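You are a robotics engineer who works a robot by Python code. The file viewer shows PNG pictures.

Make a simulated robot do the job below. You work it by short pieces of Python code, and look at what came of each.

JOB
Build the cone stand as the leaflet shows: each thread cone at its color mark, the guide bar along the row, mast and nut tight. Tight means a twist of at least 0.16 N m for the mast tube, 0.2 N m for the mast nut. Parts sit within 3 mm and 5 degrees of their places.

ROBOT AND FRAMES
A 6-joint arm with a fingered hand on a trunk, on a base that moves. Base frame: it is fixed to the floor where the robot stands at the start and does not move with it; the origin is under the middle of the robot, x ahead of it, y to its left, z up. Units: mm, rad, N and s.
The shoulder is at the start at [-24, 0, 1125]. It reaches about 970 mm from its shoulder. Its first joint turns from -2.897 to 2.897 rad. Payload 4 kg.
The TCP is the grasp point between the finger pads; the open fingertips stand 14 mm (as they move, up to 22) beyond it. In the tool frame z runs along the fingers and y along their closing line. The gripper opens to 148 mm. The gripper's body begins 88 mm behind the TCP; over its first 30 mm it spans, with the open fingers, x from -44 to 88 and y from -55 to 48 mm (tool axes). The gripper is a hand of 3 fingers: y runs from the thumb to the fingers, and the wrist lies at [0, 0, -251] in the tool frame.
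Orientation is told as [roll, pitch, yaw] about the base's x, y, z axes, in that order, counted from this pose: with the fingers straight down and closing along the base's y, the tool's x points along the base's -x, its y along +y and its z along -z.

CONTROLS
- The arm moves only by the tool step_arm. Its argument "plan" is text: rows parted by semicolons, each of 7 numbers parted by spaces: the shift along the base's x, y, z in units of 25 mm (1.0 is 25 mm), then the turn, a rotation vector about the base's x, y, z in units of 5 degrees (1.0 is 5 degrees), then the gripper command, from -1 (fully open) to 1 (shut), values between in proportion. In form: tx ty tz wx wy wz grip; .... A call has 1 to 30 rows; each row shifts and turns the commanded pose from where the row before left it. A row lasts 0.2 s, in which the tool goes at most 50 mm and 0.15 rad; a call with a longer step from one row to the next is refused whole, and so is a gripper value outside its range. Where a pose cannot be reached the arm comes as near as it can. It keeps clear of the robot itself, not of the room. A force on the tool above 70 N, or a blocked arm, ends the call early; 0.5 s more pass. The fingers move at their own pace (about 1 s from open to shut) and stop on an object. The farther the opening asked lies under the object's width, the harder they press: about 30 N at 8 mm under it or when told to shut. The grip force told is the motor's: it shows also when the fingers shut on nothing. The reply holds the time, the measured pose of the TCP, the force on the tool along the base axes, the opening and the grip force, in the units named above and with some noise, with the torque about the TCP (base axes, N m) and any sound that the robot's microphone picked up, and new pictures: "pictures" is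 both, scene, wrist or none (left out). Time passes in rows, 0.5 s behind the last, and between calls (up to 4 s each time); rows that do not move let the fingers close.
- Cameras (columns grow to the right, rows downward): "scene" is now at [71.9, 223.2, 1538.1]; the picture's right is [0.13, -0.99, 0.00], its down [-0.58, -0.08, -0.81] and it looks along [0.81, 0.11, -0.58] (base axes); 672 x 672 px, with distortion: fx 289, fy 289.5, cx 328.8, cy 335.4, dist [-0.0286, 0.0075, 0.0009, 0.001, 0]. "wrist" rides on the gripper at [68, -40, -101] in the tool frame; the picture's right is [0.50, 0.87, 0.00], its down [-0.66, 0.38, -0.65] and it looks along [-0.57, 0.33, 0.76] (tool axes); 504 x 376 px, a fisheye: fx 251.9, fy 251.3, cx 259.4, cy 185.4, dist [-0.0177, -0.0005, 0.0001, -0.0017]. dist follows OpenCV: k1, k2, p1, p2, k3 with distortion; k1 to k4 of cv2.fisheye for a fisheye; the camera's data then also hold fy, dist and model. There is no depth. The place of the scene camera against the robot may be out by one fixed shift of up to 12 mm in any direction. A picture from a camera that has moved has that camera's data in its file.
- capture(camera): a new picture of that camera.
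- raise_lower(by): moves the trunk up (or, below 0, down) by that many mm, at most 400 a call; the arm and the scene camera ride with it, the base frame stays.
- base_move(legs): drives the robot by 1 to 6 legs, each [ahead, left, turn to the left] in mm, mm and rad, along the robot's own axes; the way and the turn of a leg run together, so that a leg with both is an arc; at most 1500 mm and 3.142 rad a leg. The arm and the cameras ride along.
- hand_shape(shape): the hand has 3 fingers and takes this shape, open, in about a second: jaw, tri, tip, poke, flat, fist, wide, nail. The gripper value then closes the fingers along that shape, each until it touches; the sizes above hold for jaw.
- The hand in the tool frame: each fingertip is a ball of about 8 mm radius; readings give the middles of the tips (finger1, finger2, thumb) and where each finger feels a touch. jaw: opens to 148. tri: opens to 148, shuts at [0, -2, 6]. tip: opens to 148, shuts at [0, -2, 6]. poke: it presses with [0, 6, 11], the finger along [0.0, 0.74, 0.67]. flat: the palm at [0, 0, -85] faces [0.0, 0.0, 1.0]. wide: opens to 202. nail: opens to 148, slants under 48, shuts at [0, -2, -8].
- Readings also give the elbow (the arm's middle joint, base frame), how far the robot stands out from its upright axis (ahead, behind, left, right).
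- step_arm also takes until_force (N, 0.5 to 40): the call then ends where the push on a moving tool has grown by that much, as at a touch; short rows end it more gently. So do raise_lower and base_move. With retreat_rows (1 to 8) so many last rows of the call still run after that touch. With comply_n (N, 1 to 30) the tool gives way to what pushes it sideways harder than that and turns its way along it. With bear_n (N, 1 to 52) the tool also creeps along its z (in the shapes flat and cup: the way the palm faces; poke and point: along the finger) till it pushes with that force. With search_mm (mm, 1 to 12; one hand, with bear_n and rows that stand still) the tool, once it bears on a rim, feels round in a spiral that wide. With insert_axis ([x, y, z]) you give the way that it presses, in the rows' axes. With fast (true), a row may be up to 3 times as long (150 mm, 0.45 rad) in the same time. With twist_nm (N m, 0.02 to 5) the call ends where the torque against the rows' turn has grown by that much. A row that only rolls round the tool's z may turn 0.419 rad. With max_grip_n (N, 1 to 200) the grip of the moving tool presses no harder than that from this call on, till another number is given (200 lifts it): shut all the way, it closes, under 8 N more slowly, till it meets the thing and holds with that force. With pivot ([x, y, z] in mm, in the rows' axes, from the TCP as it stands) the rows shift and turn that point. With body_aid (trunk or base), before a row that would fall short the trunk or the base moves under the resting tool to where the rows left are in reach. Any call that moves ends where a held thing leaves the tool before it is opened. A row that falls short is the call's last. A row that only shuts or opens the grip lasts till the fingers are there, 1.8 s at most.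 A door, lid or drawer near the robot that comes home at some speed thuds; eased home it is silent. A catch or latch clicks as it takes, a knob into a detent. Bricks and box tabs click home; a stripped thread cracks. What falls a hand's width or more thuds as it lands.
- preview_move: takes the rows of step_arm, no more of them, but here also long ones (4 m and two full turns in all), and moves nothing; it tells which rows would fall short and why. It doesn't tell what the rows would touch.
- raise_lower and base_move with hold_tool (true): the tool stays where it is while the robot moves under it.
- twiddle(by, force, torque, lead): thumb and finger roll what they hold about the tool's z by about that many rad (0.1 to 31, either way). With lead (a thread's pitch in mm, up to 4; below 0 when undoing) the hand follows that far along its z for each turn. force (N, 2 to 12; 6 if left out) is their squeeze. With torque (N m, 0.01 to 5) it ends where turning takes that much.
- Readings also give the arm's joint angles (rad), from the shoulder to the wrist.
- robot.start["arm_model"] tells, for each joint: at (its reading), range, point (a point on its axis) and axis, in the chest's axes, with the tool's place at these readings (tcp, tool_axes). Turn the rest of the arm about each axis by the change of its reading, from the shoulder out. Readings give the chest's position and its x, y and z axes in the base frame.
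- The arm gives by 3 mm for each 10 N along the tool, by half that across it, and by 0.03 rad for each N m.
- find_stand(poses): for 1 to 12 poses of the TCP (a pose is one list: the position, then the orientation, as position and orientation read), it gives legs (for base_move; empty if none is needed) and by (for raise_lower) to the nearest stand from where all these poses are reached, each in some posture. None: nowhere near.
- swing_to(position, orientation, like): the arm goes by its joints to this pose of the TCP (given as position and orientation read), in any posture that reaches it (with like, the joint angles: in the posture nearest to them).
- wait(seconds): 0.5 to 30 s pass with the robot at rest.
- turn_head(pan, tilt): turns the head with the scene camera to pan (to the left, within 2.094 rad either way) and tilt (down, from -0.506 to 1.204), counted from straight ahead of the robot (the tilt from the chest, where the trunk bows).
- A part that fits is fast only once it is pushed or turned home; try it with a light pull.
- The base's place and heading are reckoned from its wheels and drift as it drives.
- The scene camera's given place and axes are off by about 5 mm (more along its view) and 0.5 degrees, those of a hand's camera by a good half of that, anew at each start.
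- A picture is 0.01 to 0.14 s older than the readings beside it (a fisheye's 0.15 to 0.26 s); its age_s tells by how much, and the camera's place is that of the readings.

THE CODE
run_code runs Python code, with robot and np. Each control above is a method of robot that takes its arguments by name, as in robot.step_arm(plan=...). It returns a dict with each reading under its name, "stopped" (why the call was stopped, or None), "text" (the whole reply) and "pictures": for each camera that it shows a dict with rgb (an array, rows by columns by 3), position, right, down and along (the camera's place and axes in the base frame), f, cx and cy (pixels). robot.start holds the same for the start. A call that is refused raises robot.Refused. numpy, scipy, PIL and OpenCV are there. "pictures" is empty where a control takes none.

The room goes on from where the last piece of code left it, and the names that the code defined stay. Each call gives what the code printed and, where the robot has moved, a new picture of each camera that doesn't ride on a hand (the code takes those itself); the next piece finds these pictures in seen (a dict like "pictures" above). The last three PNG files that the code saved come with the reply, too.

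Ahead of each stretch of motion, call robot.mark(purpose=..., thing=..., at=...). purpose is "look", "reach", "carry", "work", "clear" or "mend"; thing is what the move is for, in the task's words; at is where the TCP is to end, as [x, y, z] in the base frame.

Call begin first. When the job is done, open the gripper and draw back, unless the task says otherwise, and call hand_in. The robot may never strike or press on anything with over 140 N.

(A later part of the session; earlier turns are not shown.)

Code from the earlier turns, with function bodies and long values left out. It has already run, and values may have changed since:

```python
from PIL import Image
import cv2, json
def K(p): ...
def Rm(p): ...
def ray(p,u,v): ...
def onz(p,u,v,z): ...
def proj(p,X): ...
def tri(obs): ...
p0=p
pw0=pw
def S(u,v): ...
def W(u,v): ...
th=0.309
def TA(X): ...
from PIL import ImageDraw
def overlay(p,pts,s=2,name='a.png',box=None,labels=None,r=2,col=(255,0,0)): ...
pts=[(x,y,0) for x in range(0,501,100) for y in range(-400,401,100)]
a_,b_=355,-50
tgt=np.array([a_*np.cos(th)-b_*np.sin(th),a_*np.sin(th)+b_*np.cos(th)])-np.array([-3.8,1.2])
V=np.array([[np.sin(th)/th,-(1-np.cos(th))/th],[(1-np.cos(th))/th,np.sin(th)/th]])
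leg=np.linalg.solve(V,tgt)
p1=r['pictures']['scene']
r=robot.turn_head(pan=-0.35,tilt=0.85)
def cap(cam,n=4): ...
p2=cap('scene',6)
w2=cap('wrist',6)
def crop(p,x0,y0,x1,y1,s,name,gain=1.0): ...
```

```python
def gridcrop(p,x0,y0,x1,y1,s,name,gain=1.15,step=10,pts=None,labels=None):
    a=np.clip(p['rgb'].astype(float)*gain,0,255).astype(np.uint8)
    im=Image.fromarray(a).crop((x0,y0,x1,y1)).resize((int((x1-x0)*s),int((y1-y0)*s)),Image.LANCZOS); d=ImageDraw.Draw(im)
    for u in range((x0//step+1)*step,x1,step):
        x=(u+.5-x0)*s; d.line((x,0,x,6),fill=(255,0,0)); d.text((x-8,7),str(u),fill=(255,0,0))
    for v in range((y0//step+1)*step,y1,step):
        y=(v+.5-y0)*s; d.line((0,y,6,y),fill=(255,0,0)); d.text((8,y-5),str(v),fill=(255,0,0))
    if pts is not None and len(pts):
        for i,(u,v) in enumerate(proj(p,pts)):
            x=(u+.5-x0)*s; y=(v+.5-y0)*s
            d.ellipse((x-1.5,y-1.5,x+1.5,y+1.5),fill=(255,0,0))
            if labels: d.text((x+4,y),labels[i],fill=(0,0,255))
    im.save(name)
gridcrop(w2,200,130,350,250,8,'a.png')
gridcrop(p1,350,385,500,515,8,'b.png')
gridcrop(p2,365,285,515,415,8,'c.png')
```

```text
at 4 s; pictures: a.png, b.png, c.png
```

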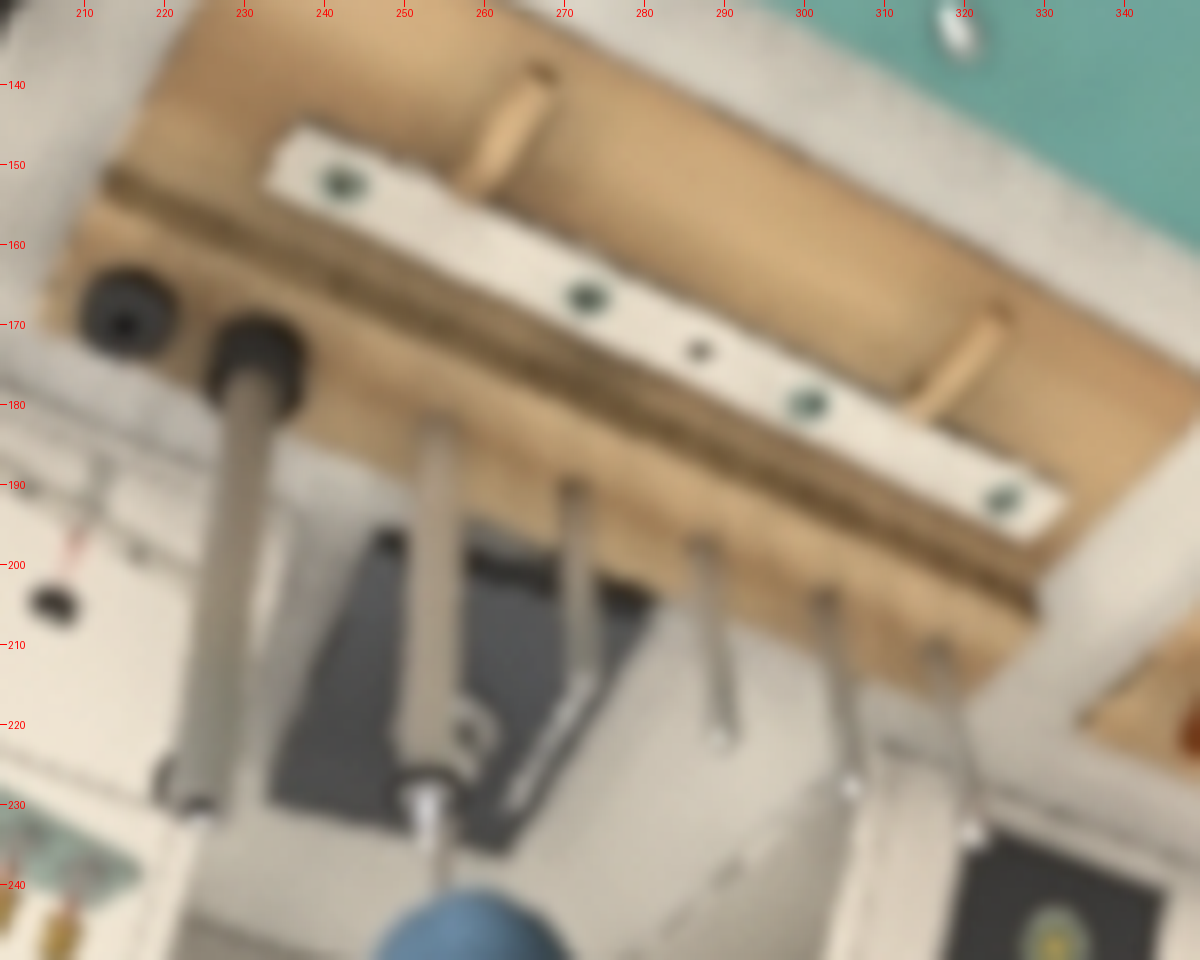

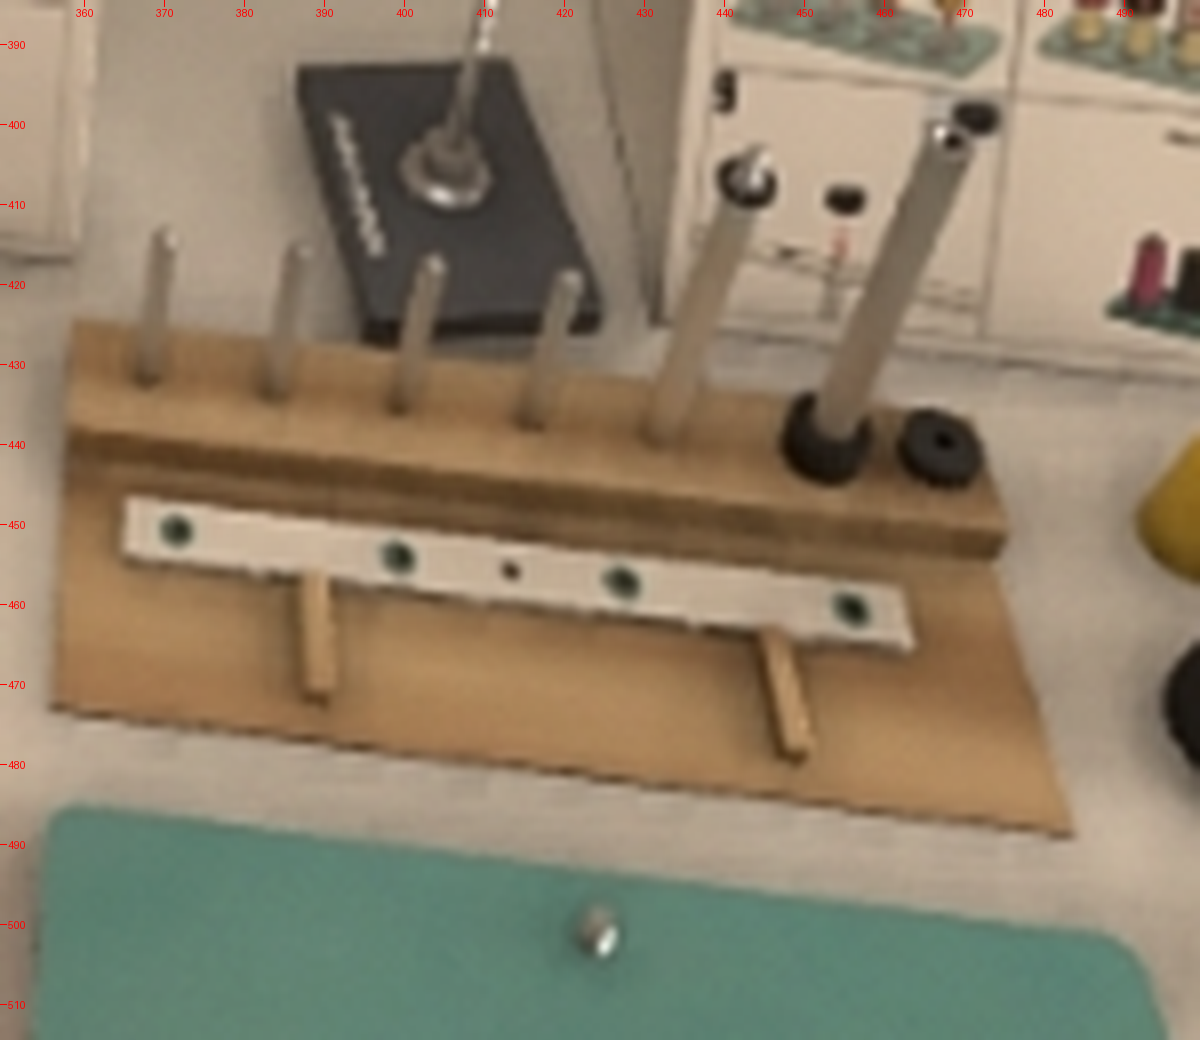

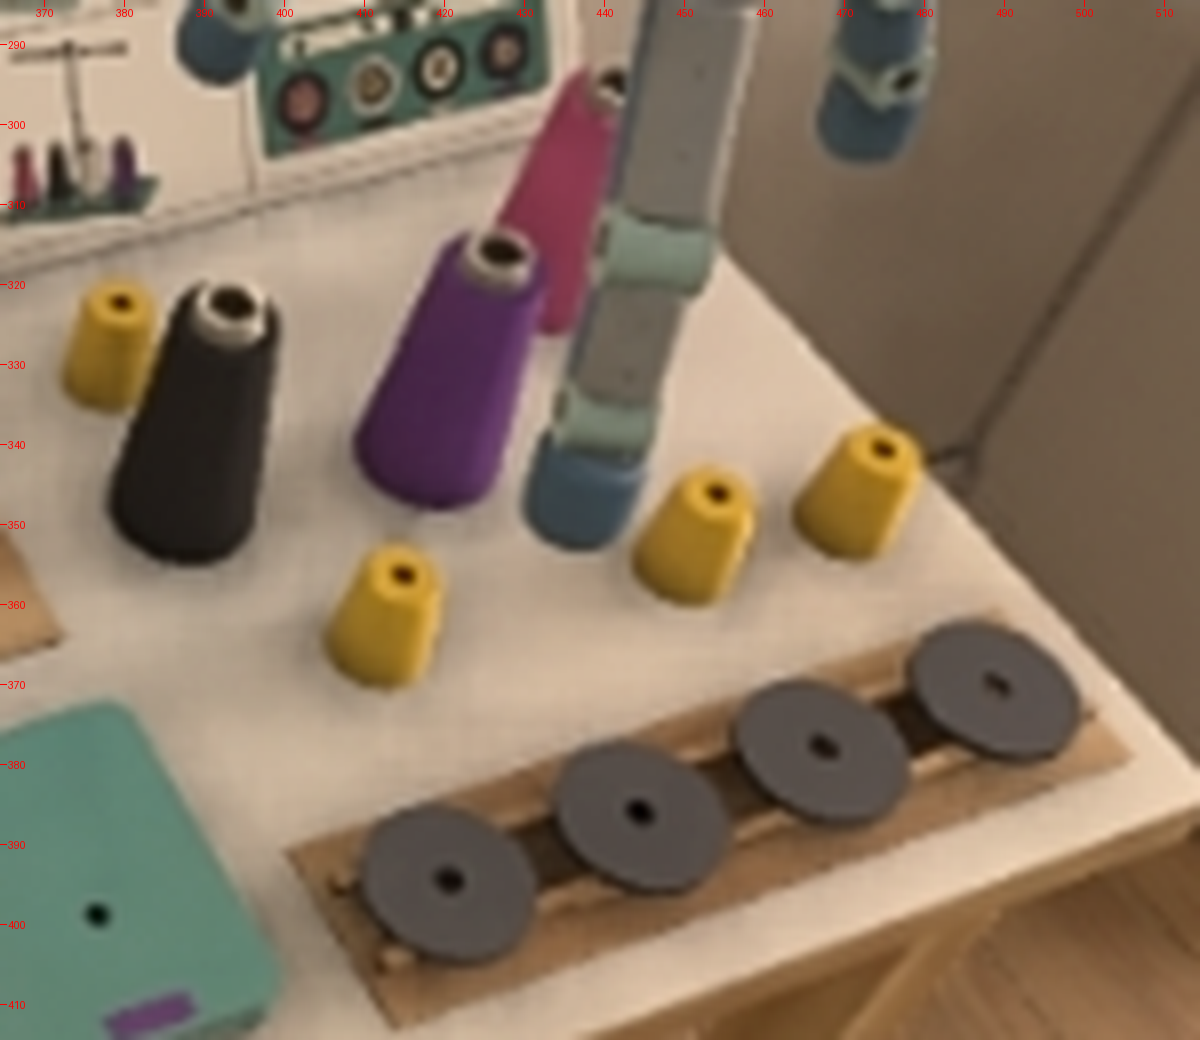

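```python
from scipy.spatial.transform import Rotation as Rot
from scipy.optimize import least_squares
from scipy import ndimage as ndi
def gray(p): return p['rgb'].astype(float)@np.array([.3,.5,.2])
def blob(p,u,v,r=3,sign=-1,it=5,ch=None):
    g=gray(p) if ch is None else p['rgb'][:,:,ch].astype(float)
    for _ in range(it):
        o=np.arange(-r*1.5,r*1.5+.01,.25); X,Y=np.meshgrid(o,o); Rr=np.hypot(X,Y)
        I=ndi.map_coordinates(g,[v+Y,u+X],order=1,mode='nearest')*sign
        bg=np.median(I[(Rr>r)&(Rr<r*1.4)]); pk=I[Rr<=r].max()
        w=np.clip(I-(bg+0.35*(pk-bg)),0,None)*(Rr<=r)
        u+=float((w*X).sum()/w.sum()); v+=float((w*Y).sum()/w.sum())
    return u,v
PIC={'p0':p0,'w0':pw0,'p1':p1,'p2':p2,'w2':w2}
OBS=[]  # (name,pic,u,v,sigma)
def ob(n,pic,u,v,r=0,s=None,**k):
    if r: u,v=blob(PIC[pic],u,v,r,**k)
    global OBS
    OBS=[o for o in OBS if (o[0],o[1])!=(n,pic)]
    OBS.append((n,pic,u,v,s or (0.25 if r else 0.7))); return round(u,2),round(v,2)
def Z(x0,y0,s): return lambda u,v:(x0+u/s-.5,y0+v/s-.5)
z=Z(280,250,5)
for n,uv in dict(h1=(216,790),h2=(333,774),h3=(446,758),h4=(558,743),d1=(745,752),d2=(854,737),d3=(960,722),d4=(1062,707),e1=(163,609),e2=(264,597),e3=(363,585),e4=(460,573)).items(): ob(n,'p0',*z(*uv),2.2)
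for n,uv in dict(y1=(737,609),y2=(912,594),y3=(1008,584),black=(654,461),purple=(796,454),pink=(873,391)).items(): ob(n,'p0',*z(*uv),1.8,s=.5)
z=Z(0,0,2)
for n,uv in dict(h4=(530,464),h3=(583,470),h2=(633,476),d1=(445,434),d4=(280,405)).items(): ob(n,'w0',*z(*uv),2.2,s=.4)
z=Z(0,0,2.5)
for n,uv in dict(h4=(717,202),h3=(802,253),h2=(876,301),h1=(938,347),d1=(584,87),d2=(483,42),y1=(464,201),y2=(307,126),y3=(231,94)).items(): ob(n,'w2',*z(*uv),3)
ob('black','w2',*z(447,368),5,s=.5); ob('pink','w2',*z(186,324),4,s=.7)
z=Z(200,130,8)
for n,uv in dict(e4=(343,184),e3=(587,298),bar=(699,351),e2=(808,403),e1=(1002,498)).items(): ob(n,'w2',*z(*uv),3)
for n,uv in dict(nut=(125,324),tube=(200,808),rodtip=(426,838),pin4=(579,688),pin3=(721,740),pin2=(851,786),pin1=(973,832),pb4=(574,492),pb3=(704,548),pb2=(823,603),pb1=(936,657)).items(): ob(n,'w2',*z(*uv))
z=Z(350,385,8)
for n,uv in dict(e1=(176,530),e2=(398,556),bar=(511,570),e3=(622,582),e4=(851,608)).items(): ob(n,'p1',*z(*uv),2.5)
for n,uv in dict(nut=(941,440),tube=(953,140),rodtip=(759,155),pin4=(569,278),pin3=(433,264),pin2=(298,250),pin1=(165,236),pb4=(532,420),pb3=(402,404),pb2=(274,391),pb1=(148,377)).items(): ob(n,'p1',*z(*uv))
for n,uv in dict(h1=(375,521),h2=(409,526),h3=(444,531),h4=(480,536),d1=(544,560),d2=(584,565),d3=(624,571)).items(): ob(n,'p1',*uv,3)
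z=Z(245,280,7)
for n,uv in dict(h1=(351,1027),h2=(552,961),h3=(742,897),h4=(925,834),e1=(214,649),e2=(389,597),bar=(474,574),e3=(556,550),e4=(719,503)).items(): ob(n,'p2',*z(*uv),2.5)
for n,uv in dict(tube=(686,133),nut=(752,362),pin1=(124,427),pin2=(236,399),pin3=(344,367),pin4=(449,340)).items(): ob(n,'p2',*z(*uv))
z=Z(365,285,8)
for n,uv in dict(d1=(449,880),d2=(639,811),d3=(823,747),d4=(997,684),y1=(403,574),y2=(718,493),y3=(883,449),y4=(121,302)).items(): ob(n,'p2',*z(*uv),2.2)
for n,uv in dict(black=(233,302),purple=(501,250)).items(): ob(n,'p2',*z(*uv),3.3,s=.4)
ob('y4','p0',*S(604,481),s=.7)
CAL={'w':np.zeros(6),'s':np.zeros(9),'b':np.zeros(3)}
OLD={'p0','w0'}
def corr(p,cal=None,old=False):
    cal=cal or CAL; q=dict(p); R=Rm(p); o=np.array(p['position'],float)
    c=cal['w'] if p['model']=='fisheye' else cal['s']
    o=o+R@c[:3]; R=R@Rot.from_rotvec(c[3:6]).as_matrix()
    if p['model']!='fisheye': o=o+Rot.from_euler('z',0 if old else th).apply(c[6:9])
    if old:
        Rz=Rot.from_euler('z',cal['b'][2]).as_matrix(); o=Rz@o+np.array([*cal['b'][:2],0]); R=Rz@R
    q['position']=o; q['right'],q['down'],q['along']=R.T; return q
def C(n): return corr(PIC[n],None,n in OLD)
PT={}
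def BA(verbose=True,extra=None):
    global PT
    names=sorted({o[0] for o in OBS if sum(x[0]==o[0] for x in OBS)>1})
    X0=[PT[n] if n in PT else tri([(C(o[1]),o[2],o[3]) for o in OBS if o[0]==n])[0] for n in names]
    idx={n:i for i,n in enumerate(names)}; pics=sorted({o[1] for o in OBS if o[0] in idx})
    G={k:[o for o in OBS if o[1]==k and o[0] in idx] for k in pics}
    def unpack(x): return {'w':x[:6]*[1,1,1,.001,.001,.001],'s':x[6:15]*[1,1,1,.001,.001,.001,1,1,1],'b':x[15:18]*[1,1,.001]},x[18:18+6*len(pics)].reshape(-1,6),x[18+6*len(pics):].reshape(-1,3)
    def f(x):
        cal,D,X=unpack(x); res=[]
        for j,k in enumerate(pics):
            q=corr(PIC[k],cal,k in OLD); q['position']=q['position']+D[j,:3]
            R=Rot.from_rotvec(D[j,3:]*.001).as_matrix()@Rm(q); q['right'],q['down'],q['along']=R.T
            uv=proj(q,X[[idx[o[0]] for o in G[k]]])
            res.append(((uv-np.array([o[2:4] for o in G[k]]))/np.array([o[4] for o in G[k]])[:,None]).ravel())
        res.append(x[:18]/np.array([2,2,2.5,4,4,4, 3,3,5,6,6,6,6,6,6, 6,6,8]))
        res.append((D/np.array([.25,.25,.25,.8,.8,.8])).ravel())
        if extra: res.append(np.array(extra({n:X[i] for n,i in idx.items()})))
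        return np.concatenate(res)
    x0=np.r_[CAL['w']*[1,1,1,1e3,1e3,1e3],CAL['s']*[1,1,1,1e3,1e3,1e3,1,1,1],CAL['b']*[1,1,1e3],np.zeros(6*len(pics)),np.ravel(X0)]
    s=least_squares(f,x0,loss='soft_l1',f_scale=2)
    cal,D,X=unpack(s.x); CAL.update(cal); PT.update({n:X[i] for n,i in idx.items()})
    cov=np.linalg.inv(s.jac.T@s.jac); sd=np.sqrt(np.diag(cov)); n0=18+6*len(pics)
    print('cal',s.x[:18].round(1),'\nsd',sd[:18].round(1),'cost',round(s.cost,1),'n',len(s.fun)-len(s.x))
    r=f(s.x); i=0
    for k in pics:
        for o in G[k]:
            e=r[i:i+2]; i+=2
            if np.hypot(*e)>3: print('  off',o[0],k,(e*o[4]).round(2))
    if verbose:
        for n,i in idx.items():
            if verbose is True or n in verbose: print(n,TA(X[i]).round(1),sd[n0+3*i:n0+3*i+3].round(1))
def extra(X):
    e=[(X[a][2]-X['h1'][2])/.2 for a in('h2','h3','h4')]+[(X[a][2]-X['d1'][2])/.3 for a in('d2','d3','d4')]+[(X[a][2]-X['y1'][2])/.3 for a in('y2','y3','y4')]
    return e
BA(extra=extra)
```

```text
cal [-0.4  0.  -0.8  1.5 -1.1 -1.7  3.1  7.7 -4.2  1.7  0.8 -5.8  1.2  4.2
 -3.6 -1.  -2.6  0.7] 
sd [2.  1.9 2.4 2.5 2.9 2.9 2.4 3.3 2.9 2.5 2.9 2.5 3.7 4.4 4.6 3.8 2.2 1.9] cost 14.4 n 114
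bar [864.4  10.2 854.4] [3.4 3.4 5.2]
black [ 841.3 -213.6  957.5] [4.  2.4 4.7]
d1 [ 668.4 -217.5  862. ] [2.6 2.4 5.1]
d2 [ 668.9 -289.9  862. ] [2.7 2.6 5.1]
d3 [ 669.4 -362.6  862. ] [2.9 3.  5.1]
d4 [ 670.  -435.1  862. ] [3.2 3.5 5.1]
e1 [864.7 116.  854.8] [3.3 4.1 5.2]
e2 [863.5  45.5 856.2] [3.3 3.6 5.2]
e3 [864.5 -25.  855.1] [3.5 3.1 5.2]
e4 [865.  -96.  854.8] [3.6 2.8 5.2]
h1 [692.1 107.1 866. ] [2.4 3.6 5. ]
h2 [692.3  36.4 866. ] [2.4 3.1 5. ]
h3 [692.8 -34.  866. ] [2.5 2.7 5. ]
h4 [ 693.1 -104.6  866. ] [2.5 2.4 5. ]
nut [ 915.9 -129.6  876.3] [4.7 2.9 5.9]
pb1 [913.3 128.4 868.8] [4.1 4.9 6. ]
pb2 [913.8  86.  867.2] [4.2 4.5 6. ]
pb3 [913.4  43.6 867.5] [4.3 4.1 6. ]
pb4 [9.133e+02 9.000e-01 8.677e+02] [4.4 3.8 6. ]
pin1 [914.6 128.5 936.7] [3.9 4.6 5.1]
pin2 [915.2  86.  936. ] [4.  4.3 5. ]
pin3 [915.2  43.5 937.4] [4.1 3.9 5. ]
pin4 [915.8   1.3 937.5] [4.2 3.6 5. ]
pink [ 894.5 -403.1  957.6] [9.6 4.4 8.3]
purple [ 833.7 -313.4  956.3] [8.2 4.3 7.8]
rodtip [ 913.9  -41.3 1003. ] [4.2 3.4 4.4]
tube [ 914.1  -93.4 1016.6] [4.3 3.  4.2]
y1 [ 764.6 -251.1  887.8] [3.2 2.4 5.1]
y2 [ 758.6 -374.4  887.8] [3.6 3.1 5.1]
y3 [ 755.6 -443.2  887.8] [3.8 3.7 5.1]
y4 [ 911.7 -217.8  887.8] [4.5 2.6 5.1]
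at 4 s; pictures: none, as the robot has not moved
```

```python
R0=np.diag([-1.,1,-1])
def AT(X): return np.array([X[0]*np.cos(th)-X[1]*np.sin(th),X[0]*np.sin(th)+X[1]*np.cos(th),X[2]])
ST={'r':r,'g':-1.0}
def Rtool(r): return Rot.from_euler('xyz',r['orientation']).as_matrix()@R0
def Rt(yaw=0,tilt=(0,0,0)):  # yaw in deg against the table; tilt: rotvec in deg, table axes
    return Rot.from_rotvec(np.radians(AT(np.array(tilt,float)))).as_matrix()@Rot.from_euler('z',th+np.radians(yaw)).as_matrix()@R0
def G(w): return float(np.clip(1-w/74,-1,1))
def show(r,full=False):
    ST['r']=r
    if full: print(r['text']); return
    R=Rtool(r); zt=TA(R[:,2])
    print('t',r['clock'],'T',TA(r['position']).round(1),'yaw',round(np.degrees(r['orientation'][2]-th),1),'zax',np.degrees(zt[:2]).round(2),'F',TA(r['force']).round(1),'M',TA(r['wrist_torque']).round(3),'w',r['grip_width'],'ff',r['finger_force'],'stop',r['stopped'])
    print('   tips',r['fingertips'],'q',r['joint angles'])
    known={'clock','position','orientation','force','wrist_torque','grip_width','finger_force','shape','fingertips','joint angles','elbow','trunk travel left (down, up)','robot x, y, heading','stands out','chest position','chest axes','head pan, tilt'}
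    for l in r['text'].split('\n'):
        if l.split(':')[0] not in known: print('   |',l)
def pos(): return TA(ST['r']['position'])
def rounded(W,rad):
    W=[np.array(w,float) for w in W]; out=[W[0]]
    for i in range(1,len(W)-1):
        a,b,c=W[i-1],W[i],W[i+1]; la,lc=np.linalg.norm(a-b),np.linalg.norm(c-b)
        rr=rad[i-1] if hasattr(rad,'__len__') else rad
        da=min(rr,la*(1 if i==1 else .5)); dc=min(rr,lc*(1 if i==len(W)-2 else .5))
        s=b+(a-b)/la*da; e=b+(c-b)/lc*dc
        out+=[(1-t)**2*s+2*t*(1-t)*b+t*t*e for t in np.linspace(0,1,15)]
    out.append(W[-1]); return np.array(out)
def plan(W,R=None,w=None,vmax=42,acc=14,rad=40,rwin=(0,1),gwin=(0,1),n=None,start=None,hold=0):
    r=ST['r']; P0=pos() if start is None else np.array(start[0]); Ra=Rtool(r) if start is None else start[1]
    pts=rounded([P0]+list(W),rad); s=np.r_[0,np.cumsum(np.linalg.norm(np.diff(pts,axis=0),axis=1)+1e-9)]; L=s[-1]
    rv=np.zeros(3) if R is None else Rot.from_matrix(R@Ra.T).as_rotvec()
    g0=ST['g']; g1=g0 if w is None else (G(w))
    N=n or 1
    while True:
        v=np.minimum(np.minimum((np.arange(N)+.6)*acc,(N-np.arange(N)-.4)*acc),vmax)
        f=np.cumsum(v)/v.sum()
        t=np.arange(1,N+1)/N; u=np.clip((t-rwin[0])/(rwin[1]-rwin[0]),0,1); u=0.6*u+0.4*(u*u*(3-2*u))
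        if n or (v.sum()>=L and np.linalg.norm(rv)*np.diff(np.r_[0,u]).max()<0.145) or N>=30-hold: break
        N+=1
    X=np.stack([np.interp(f*L,s,pts[:,k]) for k in range(3)],1); dX=np.diff(np.vstack([P0,X]),axis=0); du=np.diff(np.r_[0,u])
    gu=np.clip((t-gwin[0])/(gwin[1]-gwin[0]),0,1)
    rows=[[*(AT(dX[i])/25),*(np.degrees(rv*du[i])/5),g0+(g1-g0)*gu[i]] for i in range(N)]
    rows+=[[0]*6+[g1]]*hold
    return rows
def txt(rows): return '; '.join(' '.join(f'{x:.4f}' for x in r_) for r_ in rows)
def run(rows,**k):
    r=robot.step_arm(plan=txt(rows),**k); ST['g']=float(rows[-1][6]); show(r); return r
def go(W,R=None,w=None,kw={},**k): return run(plan(W,R,w,**k),**kw)
def prev(rows): print(robot.preview_move(plan=txt(rows))['text'])
def mark(purpose,thing,T): robot.mark(purpose=purpose,thing=thing,at=[round(float(x),1) for x in AT(T)])
def snap(n,cam='wrist',k=4):
    q=cap(cam,k); q['r']=ST['r']; PIC[n]=q; return q
mark('reach','mast tube',[914,-93,995])
show(robot.hand_shape(shape='tip'))
rows=plan([[914,-93.4,1110],[914,-93.4,1058]],Rt(0),56,rad=60)
prev(rows); print(len(rows))
```

```text
t 4.9 T [ 677.9 -161.9 1169.1] yaw 0.1 zax [-0.06 -0.  ] F [1.3 0.  0.4] M [0.   0.   0.02] w 147.9 ff 0.1 stop None
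   tips [[70.7, 41.1, 6.4], [-71.4, 41.3, 5.6], [-0.3, -81.7, 5.4]] q [0.34, -0.147, 0.0, 1.934, 0.047, 1.23, -1.923]
every row is in reach
fingertips at the last pose, as now bent (base frame): [[819.0, 207.0, 1053.0], [954.0, 250.0, 1053.0], [924.0, 111.0, 1053.0]]
10
at 5 s; pictures: scene
```

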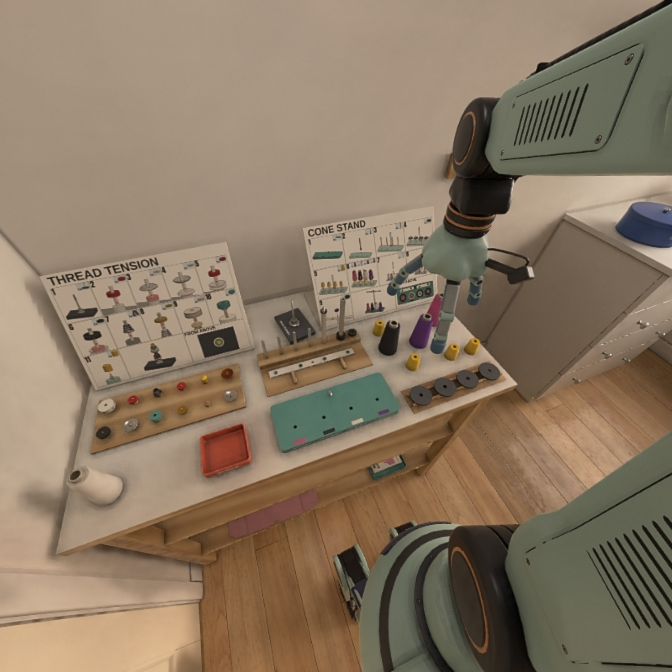

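```python
tl=tri([(C('p1'),443.8,318.9),(C('p0'),346.9,267.6),(C('w2'),197,321)]); print(TA(tl[0]),tl[1])
tr_=tri([(C('p1'),608.3,331.5),(C('p0'),450.3,262),(C('w2'),19.5,247.5)]); print(TA(tr_[0]),tr_[1])
print(TA(onz(C('p1'),432,425,846)))
if TA(tl[0])[0]>1020:
    run(rows); w3=snap('w3'); p3=snap('p3','scene')
    gridcrop(w3,0,0,504,376,2.5,'a.png',1.1,20)
```

```text
[1130.40673472  -55.75543922 1108.8829632 ] [1.9, 2.9, 1.3]
[1124.12707319 -474.91311522 1111.76187794] [0.3, 0.1, 0.4]
[975.00473724 -54.03402178 846.        ]
t 7.3 T [ 913.9  -92.3 1056.6] yaw 0.1 zax [-0.06 -0.  ] F [ 1.1 -0.2  0.3] M [ 0.025  0.045 -0.01 ] w 53.5 ff 0.1 stop None
   tips [[25.8, 15.1, 3.8], [-25.6, 14.6, 4.5], [0.6, -32.4, 4.8]] q [0.075, 0.511, 0.0, 1.309, 0.01, 1.189, -1.649]
   | joints allow a turn about the tool's z of: [4.538, -1.222]
at 7 s; pictures: scene, a.png
```

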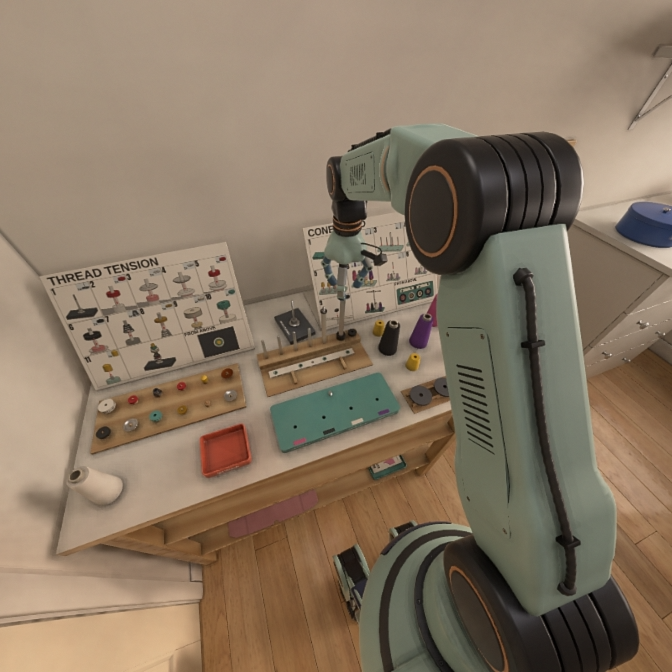

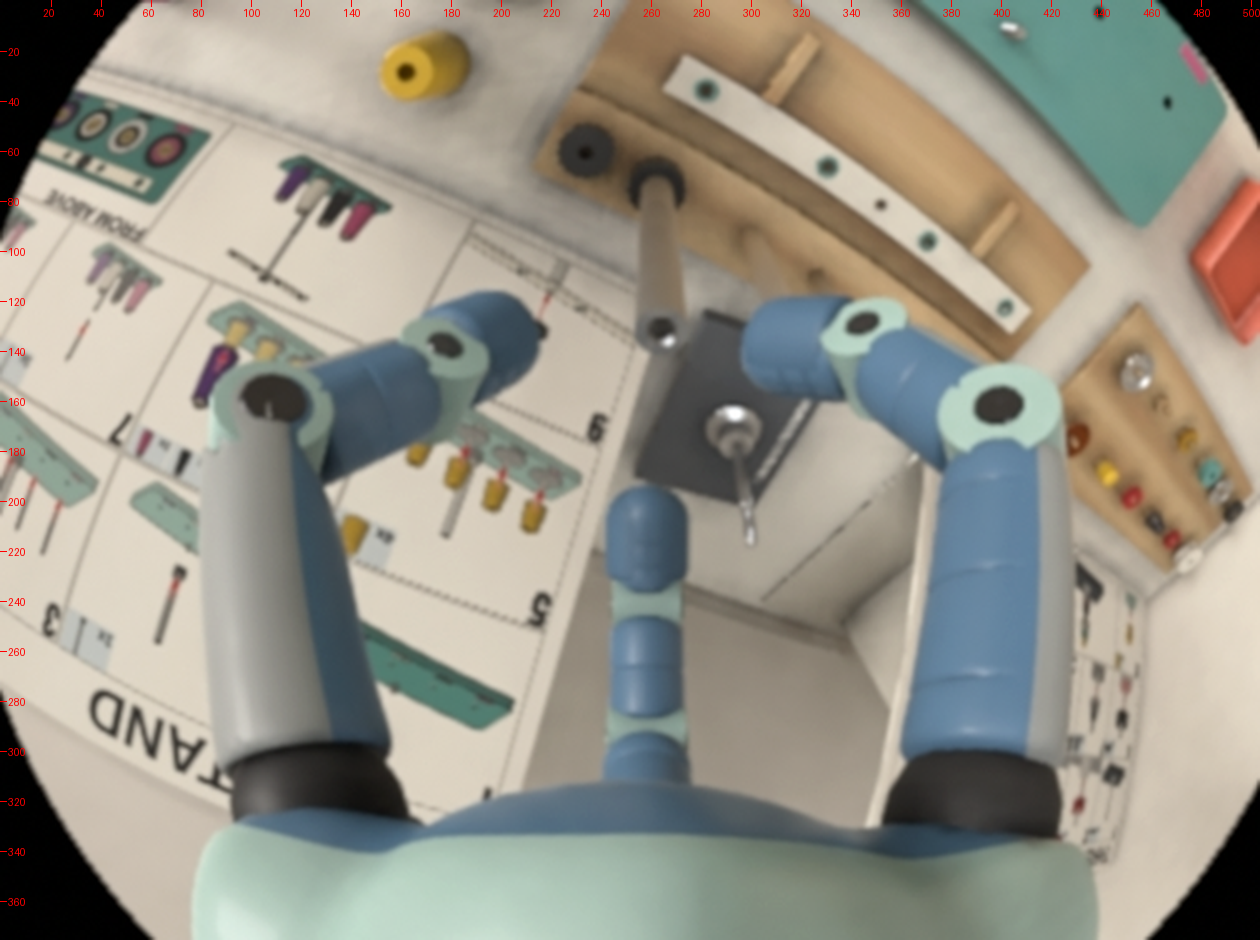

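```python
def ortho(p,O,U,Vv,nu,nv,res,gain=1.15):
    a,b=np.meshgrid(np.arange(nu)*res,np.arange(nv)*res)
    X=O[None,None]+a[...,None]*U+b[...,None]*Vv
    q=proj(p,X.reshape(-1,3)).reshape(nv,nu,2).astype(np.float32)
    return np.clip(cv2.remap(p['rgb'],q[...,0],q[...,1],cv2.INTER_CUBIC)*gain,0,255).astype(np.uint8)
U=(tr_[0]-tl[0]); U/=np.linalg.norm(U); Vv=AT([975,-54,846])-tl[0]; Vv-=U*(U@Vv); Vv/=np.linalg.norm(Vv)
Image.fromarray(ortho(C('w3'),tl[0],U,Vv,1260,930,1/3)).save('a.png')
z=Z(0,0,2.5)
for n,uv in dict(e4=(706,90),e3=(828,166),bar=(881,205),e2=(928,242),e1=(1005,308),h1=(1168,103),h2=(1099,12),y4=(406,71)).items(): print(n,ob(n,'w3',*z(*uv),4.5 if n[0] in 'ey' else 3.3))
ob('nut','w3',*z(585,153),4,s=.5)
gridcrop(w3,200,30,340,160,8,'b.png')
```

```text
e4 (281.95, 35.67)
e3 (330.66, 66.32)
bar (351.88, 81.46)
e2 (370.7, 96.21)
e1 (401.7, 122.48)
h1 (466.53, 40.6)
h2 (439.26, 4.58)
y4 (161.92, 28.48)
at 7 s; pictures: a.png, b.png
```

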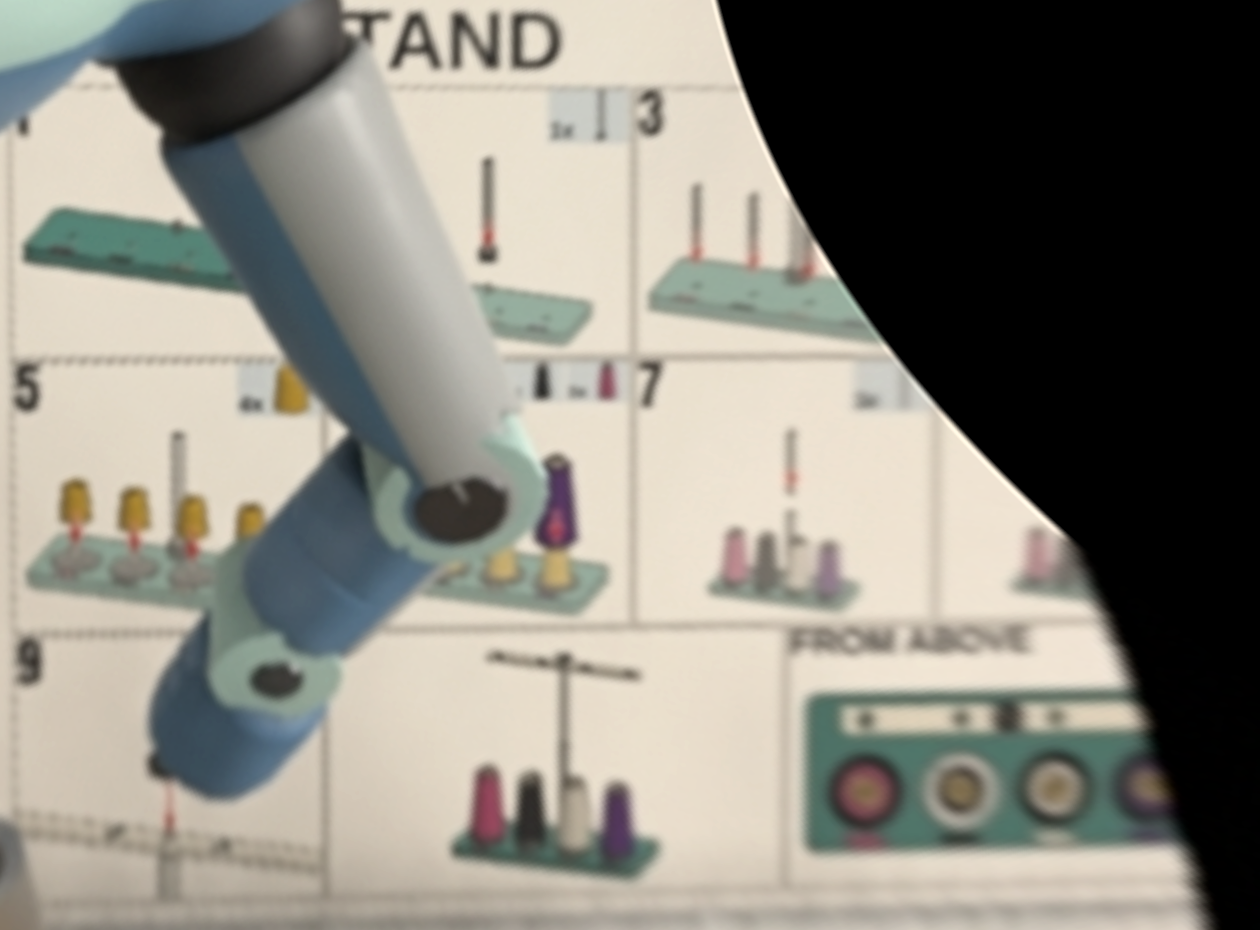

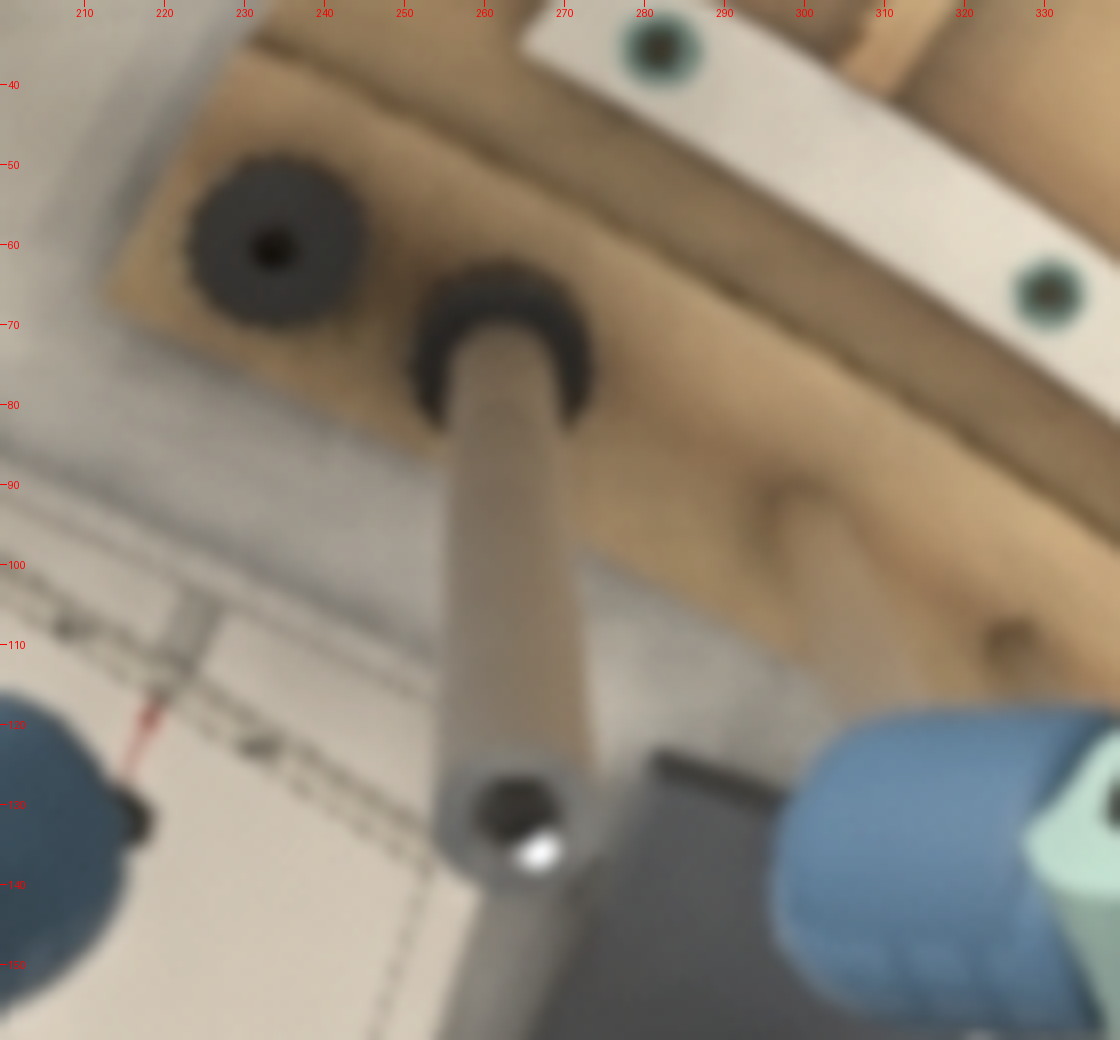

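```python
ob('tube','w3',263.9,131.2,s=.4)
ob('collar','w3',261.8,74.8,s=.6)
ob('collar','w2',231.2,176.6,s=.7); ob('collar','p1',453.2,438,s=.8)
ob('stud','w3',406,12.3,s=1); ob('stud','w2',319.3,133.6,s=.7); ob('stud','p1',424.6,501,s=.8)
BA(extra=extra)
print(TA(onz(C('w3'),263.9,131.2,PT['tube'][2])))
gridcrop(w3,380,0,440,40,16,'a.png',step=5)
gridcrop(p3,300,230,400,350,9,'b.png')
```

```text
cal [-0.   0.2 -1.   2.9  0.5 -1.1  2.9  8.6 -4.2  1.7  0.9 -6.1  2.4  1.7
 -5.8  2.1 -1.6  0.3] 
sd [1.9 1.9 2.4 1.8 2.  2.4 2.3 3.4 3.  2.4 2.3 2.2 2.8 3.  4.5 1.5 1.7 1.9] cost 18.7 n 140
bar [860.5   9.2 858.4] [2.2 2.2 2.6]
black [ 838.4 -212.8  959.7] [2.8 2.2 3.2]
collar [911.4 -93.7 879.1] [2.3 2.3 3.7]
d1 [ 666.9 -216.7  864.9] [2.2 2.2 2.6]
d2 [ 667.5 -288.5  864.9] [2.2 2.2 2.6]
d3 [ 667.9 -360.6  864.9] [2.3 2.3 2.6]
d4 [ 668.5 -432.5  864.8] [2.5 2.4 2.6]
e1 [859.9 113.8 859.5] [2.2 2.3 2.6]
e2 [860.2  44.2 859.2] [2.2 2.2 2.6]
e3 [860.9 -25.7 858.5] [2.1 2.2 2.6]
e4 [861.4 -96.  858.3] [2.1 2.2 2.6]
h1 [690.1 105.2 869.2] [2.2 2.2 2.5]
h2 [690.5  35.2 869.2] [2.2 2.2 2.5]
h3 [690.8 -34.6 869.2] [2.2 2.2 2.5]
h4 [ 691.2 -104.6  869.2] [2.2 2.2 2.5]
nut [ 912.  -129.3  879.5] [2.3 2.2 3.4]
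pb1 [909.1 126.3 872.2] [3.1 3.1 4.2]
pb2 [909.7  84.3 870.6] [3.1 3.  4.2]
pb3 [909.4  42.3 870.8] [3.1 2.9 4.2]
pb4 [909.2  -0.  871. ] [3.2 2.8 4.2]
pin1 [910.5 126.4 939.3] [2.9 2.7 3.5]
pin2 [911.2  84.3 938.6] [2.9 2.7 3.5]
pin3 [911.3  42.2 940. ] [2.9 2.6 3.4]
pin4 [9.119e+02 3.000e-01 9.401e+02] [2.9 2.5 3.4]
pink [ 891.3 -400.7  959.7] [8.5 3.7 7.3]
purple [ 830.9 -311.8  958.3] [7.5 4.  7. ]
rodtip [ 910.2  -41.9 1004.9] [3.  2.6 3.3]
stud [7.424e+02 2.000e-01 8.766e+02] [2.3 2.4 3.1]
tube [ 910.7  -93.7 1018.1] [2.2 2.2 2.8]
y1 [ 762.6 -250.2  889.9] [2.3 2.2 2.8]
y2 [ 756.7 -372.7  890. ] [2.4 2.4 2.9]
y3 [ 753.8 -441.   889.9] [2.5 2.5 2.9]
y4 [ 909.  -217.5  889.9] [2.2 2.2 2.8]
[ 910.65892673  -93.72149581 1018.13750708]
at 7 s; pictures: a.png, b.png
```

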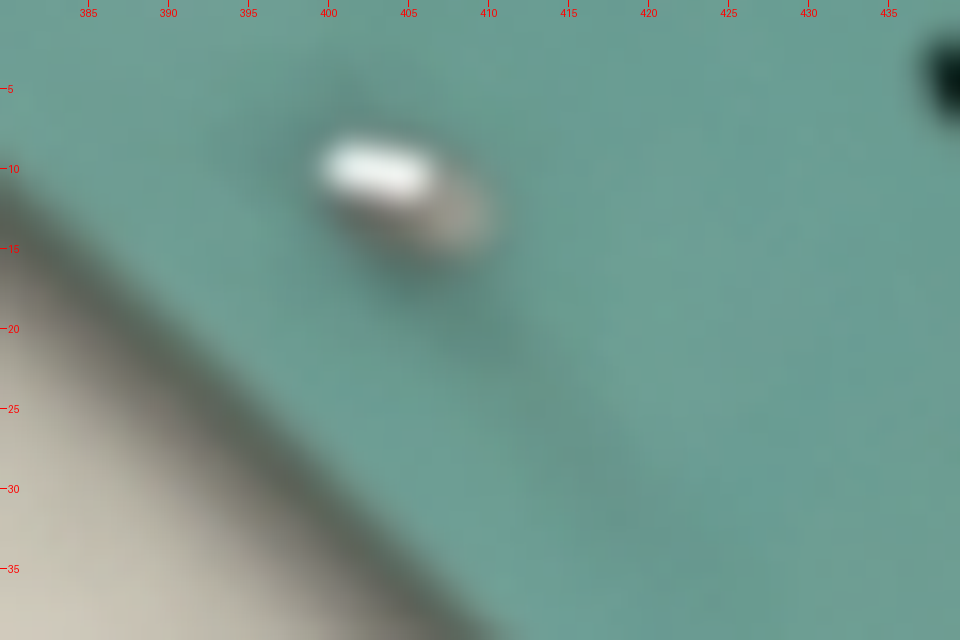

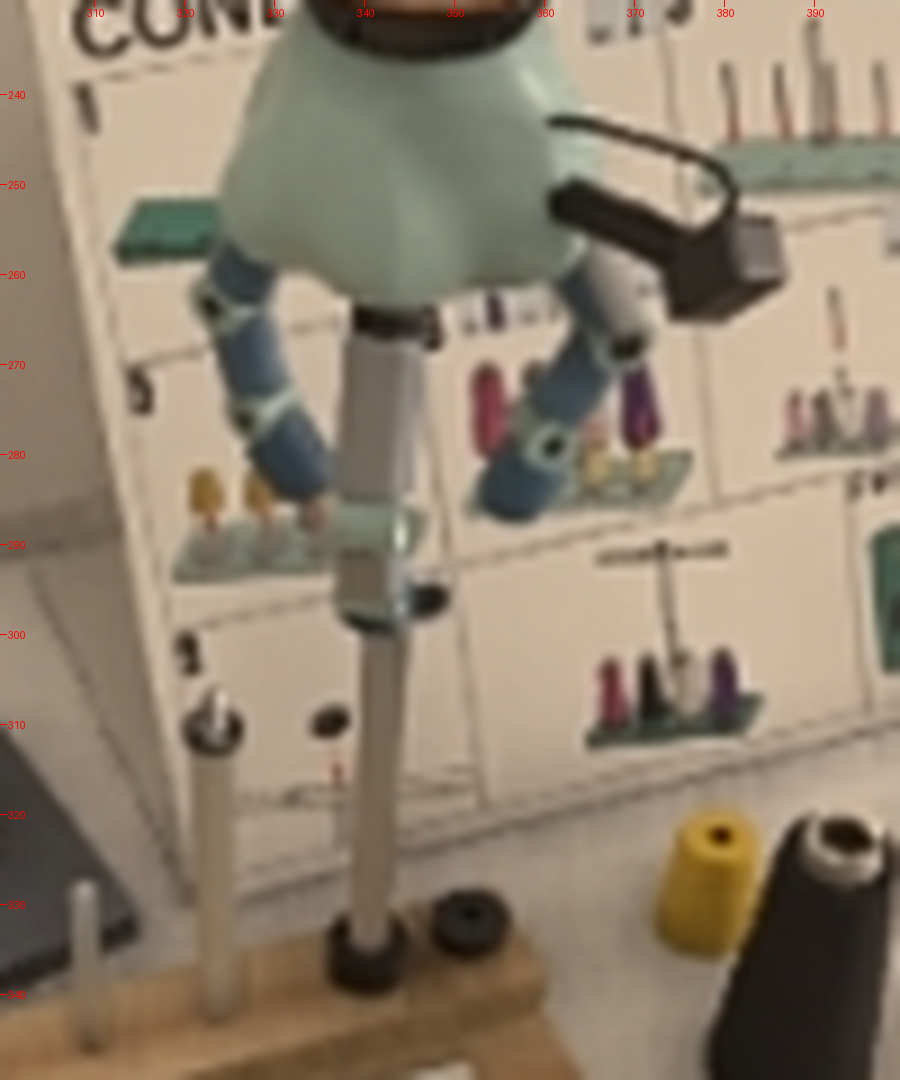

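```python
w2['r']=None
def toolcam(cal=None):
    q=dict(w3); r_=w3['r']; R=Rtool(r_); o=np.array(r_['position'])
    q['position']=R.T@(w3['position']-o)
    q['right'],q['down'],q['along']=(R.T@Rm(w3)).T
    return q
tc=toolcam(); print(tc['position'],tc['right'],tc['down'],tc['along'])
def sph(q,c,rad,n=40):
    d=np.array(c)-q['position']; D=np.linalg.norm(d); d/=D; e1=np.cross(d,[0,0,1.]); e1/=np.linalg.norm(e1); e2=np.cross(d,e1); al=np.arcsin(rad/D)
    return [q['position']+D*(np.cos(al)*d+np.sin(al)*(np.cos(t)*e1+np.sin(t)*e2)) for t in np.linspace(0,2*np.pi,n,endpoint=False)]
tc0=dict(tc); 
q=dict(tc); pts=sum([sph(q,c,8) for c in w3['r']['fingertips']],[])
gridcrop(q,170,100,350,240,7,'a.png',pts=pts)
q=dict(tc); q['rgb']=w2['rgb']; pts=sum([sph(q,c,8) for c in [[70.7,41.1,6.4],[-71.4,41.3,5.6],[-0.3,-81.7,5.4]]],[])
gridcrop(q,80,70,440,290,3.5,'b.png',pts=pts,step=20)
```

```text
[  67.72993174  -41.97038869 -102.93232155] [0.5012851  0.86528159 0.00100944] [-0.6542262   0.37977701 -0.65403173] [-0.56630497  0.32719596  0.75646644]
at 7 s; pictures: a.png, b.png
```

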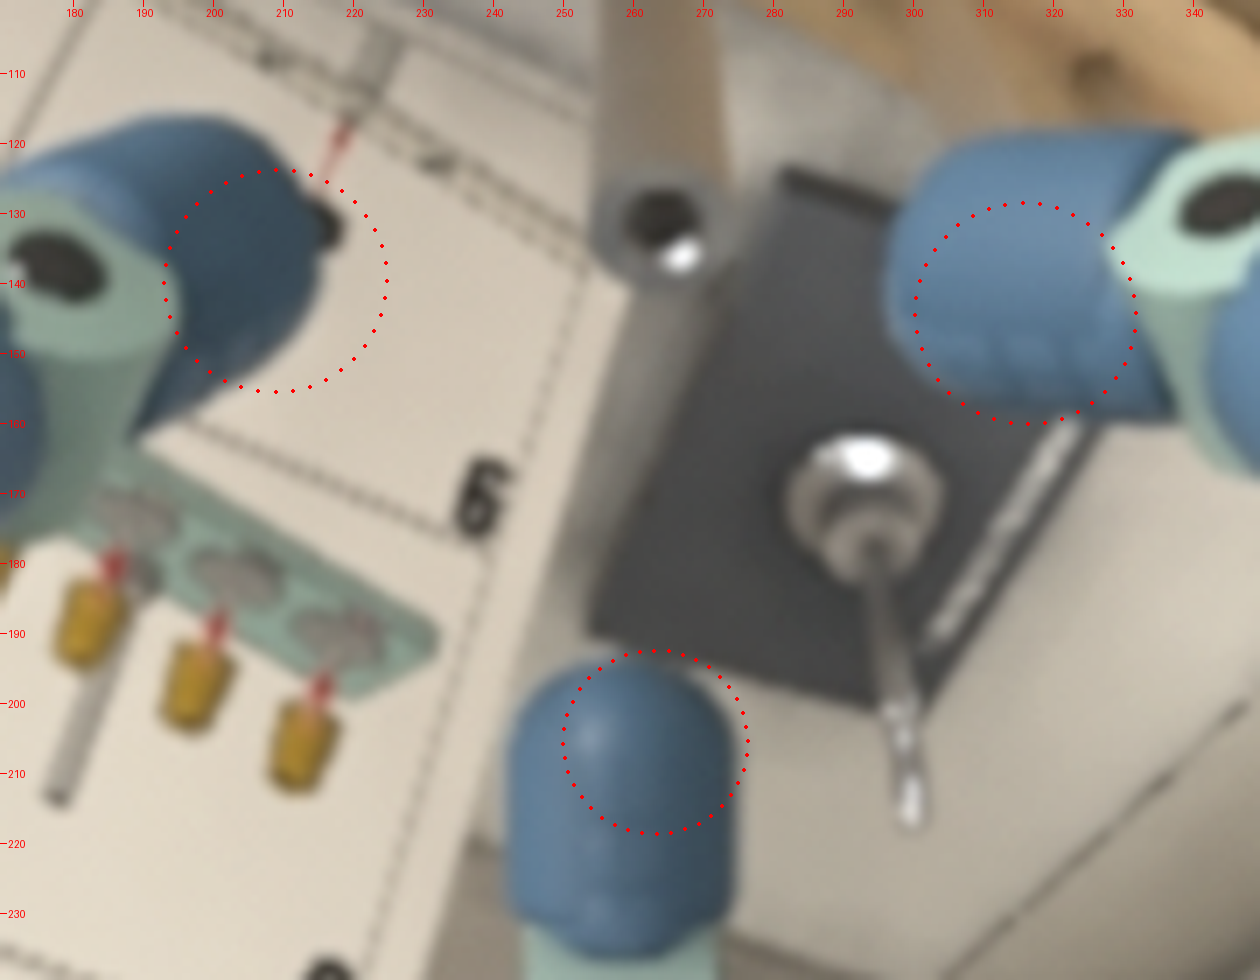

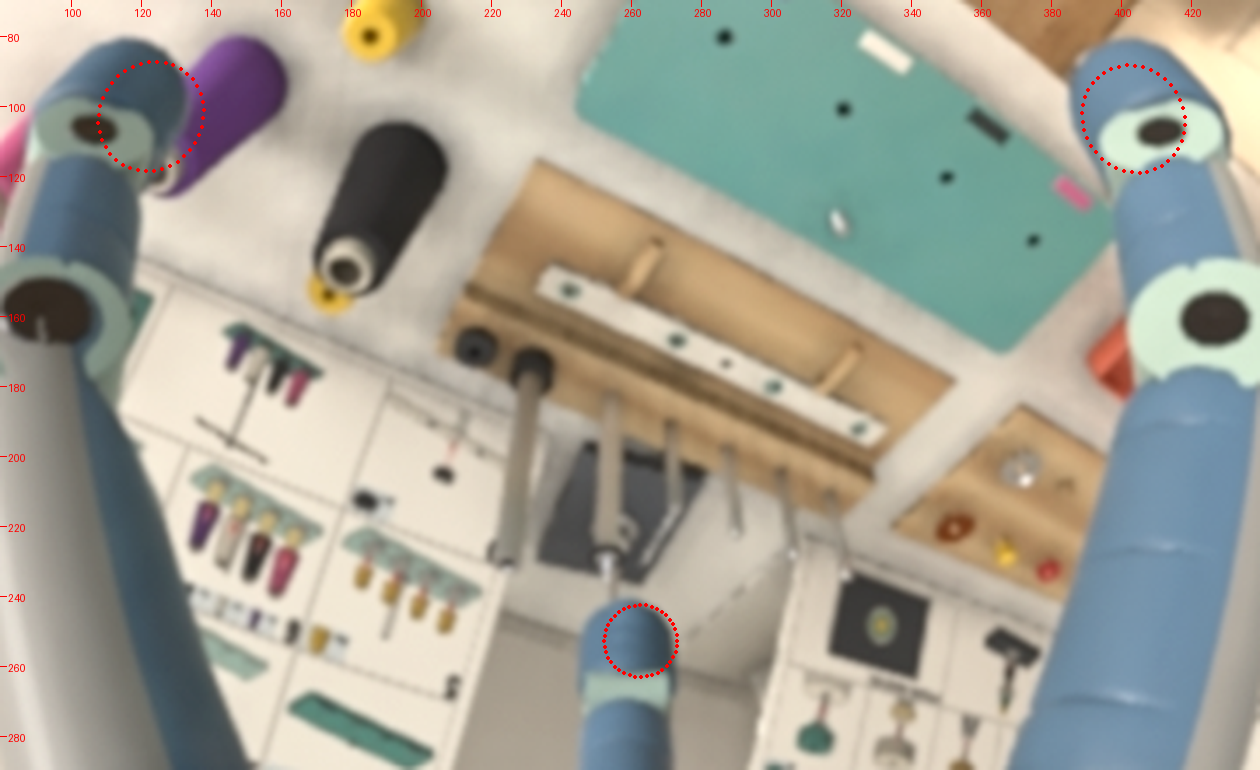

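```python
a1=robot.capture(camera='wrist'); a2=robot.capture(camera='wrist'); print(a1['text'],a1['taken'])
print(np.abs(a1['pictures']['wrist']['rgb'].astype(int)-a2['pictures']['wrist']['rgb']).mean())
for i in range(3):
    r=robot.wait(seconds=0.5); c=robot.capture(camera='wrist')['pictures']['wrist']; R=Rtool(r)
    print(r['position'],r['orientation'],c['position'],c['along'],(R.T@(c['position']-r['position'])).round(1),r['fingertips'],r['force'],r['chest position'],r['joint angles'])
ST['r']=r
```

```text
taken 
13.230886946977373
[898.7, 190.0, 1056.6] [0.0, 0.001, 0.31] [ 847.1  129.4 1159.6] [ 0.4393  0.4842 -0.7567] [  67.7  -42.  -102.9] [[30.5, 18.0, 5.8], [-31.3, 18.4, 6.7], [0.3, -36.5, 5.7]] [0.3, -0.2, -0.2] [298.9, 39.5, 1129.6] [0.075, 0.511, 0.0, 1.311, 0.01, 1.187, -1.648]
[898.7, 190.0, 1056.6] [0.0, 0.001, 0.31] [ 847.1  129.4 1159.6] [ 0.4392  0.4842 -0.7568] [  67.7  -42.  -102.9] [[30.5, 18.0, 5.8], [-31.3, 18.4, 6.7], [0.3, -36.5, 5.7]] [0.1, 0.5, -0.8] [298.9, 39.5, 1129.6] [0.075, 0.511, 0.0, 1.311, 0.01, 1.189, -1.649]
[898.7, 190.0, 1056.6] [0.0, 0.001, 0.31] [ 847.1  129.4 1159.6] [ 0.4392  0.4842 -0.7568] [  67.7  -42.  -102.9] [[30.5, 18.0, 5.8], [-31.3, 18.4, 6.7], [0.3, -36.5, 5.7]] [0.0, 0.5, 0.4] [298.9, 39.5, 1129.6] [0.075, 0.511, 0.0, 1.311, 0.01, 1.189, -1.649]
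at 9 s; pictures: scene
```

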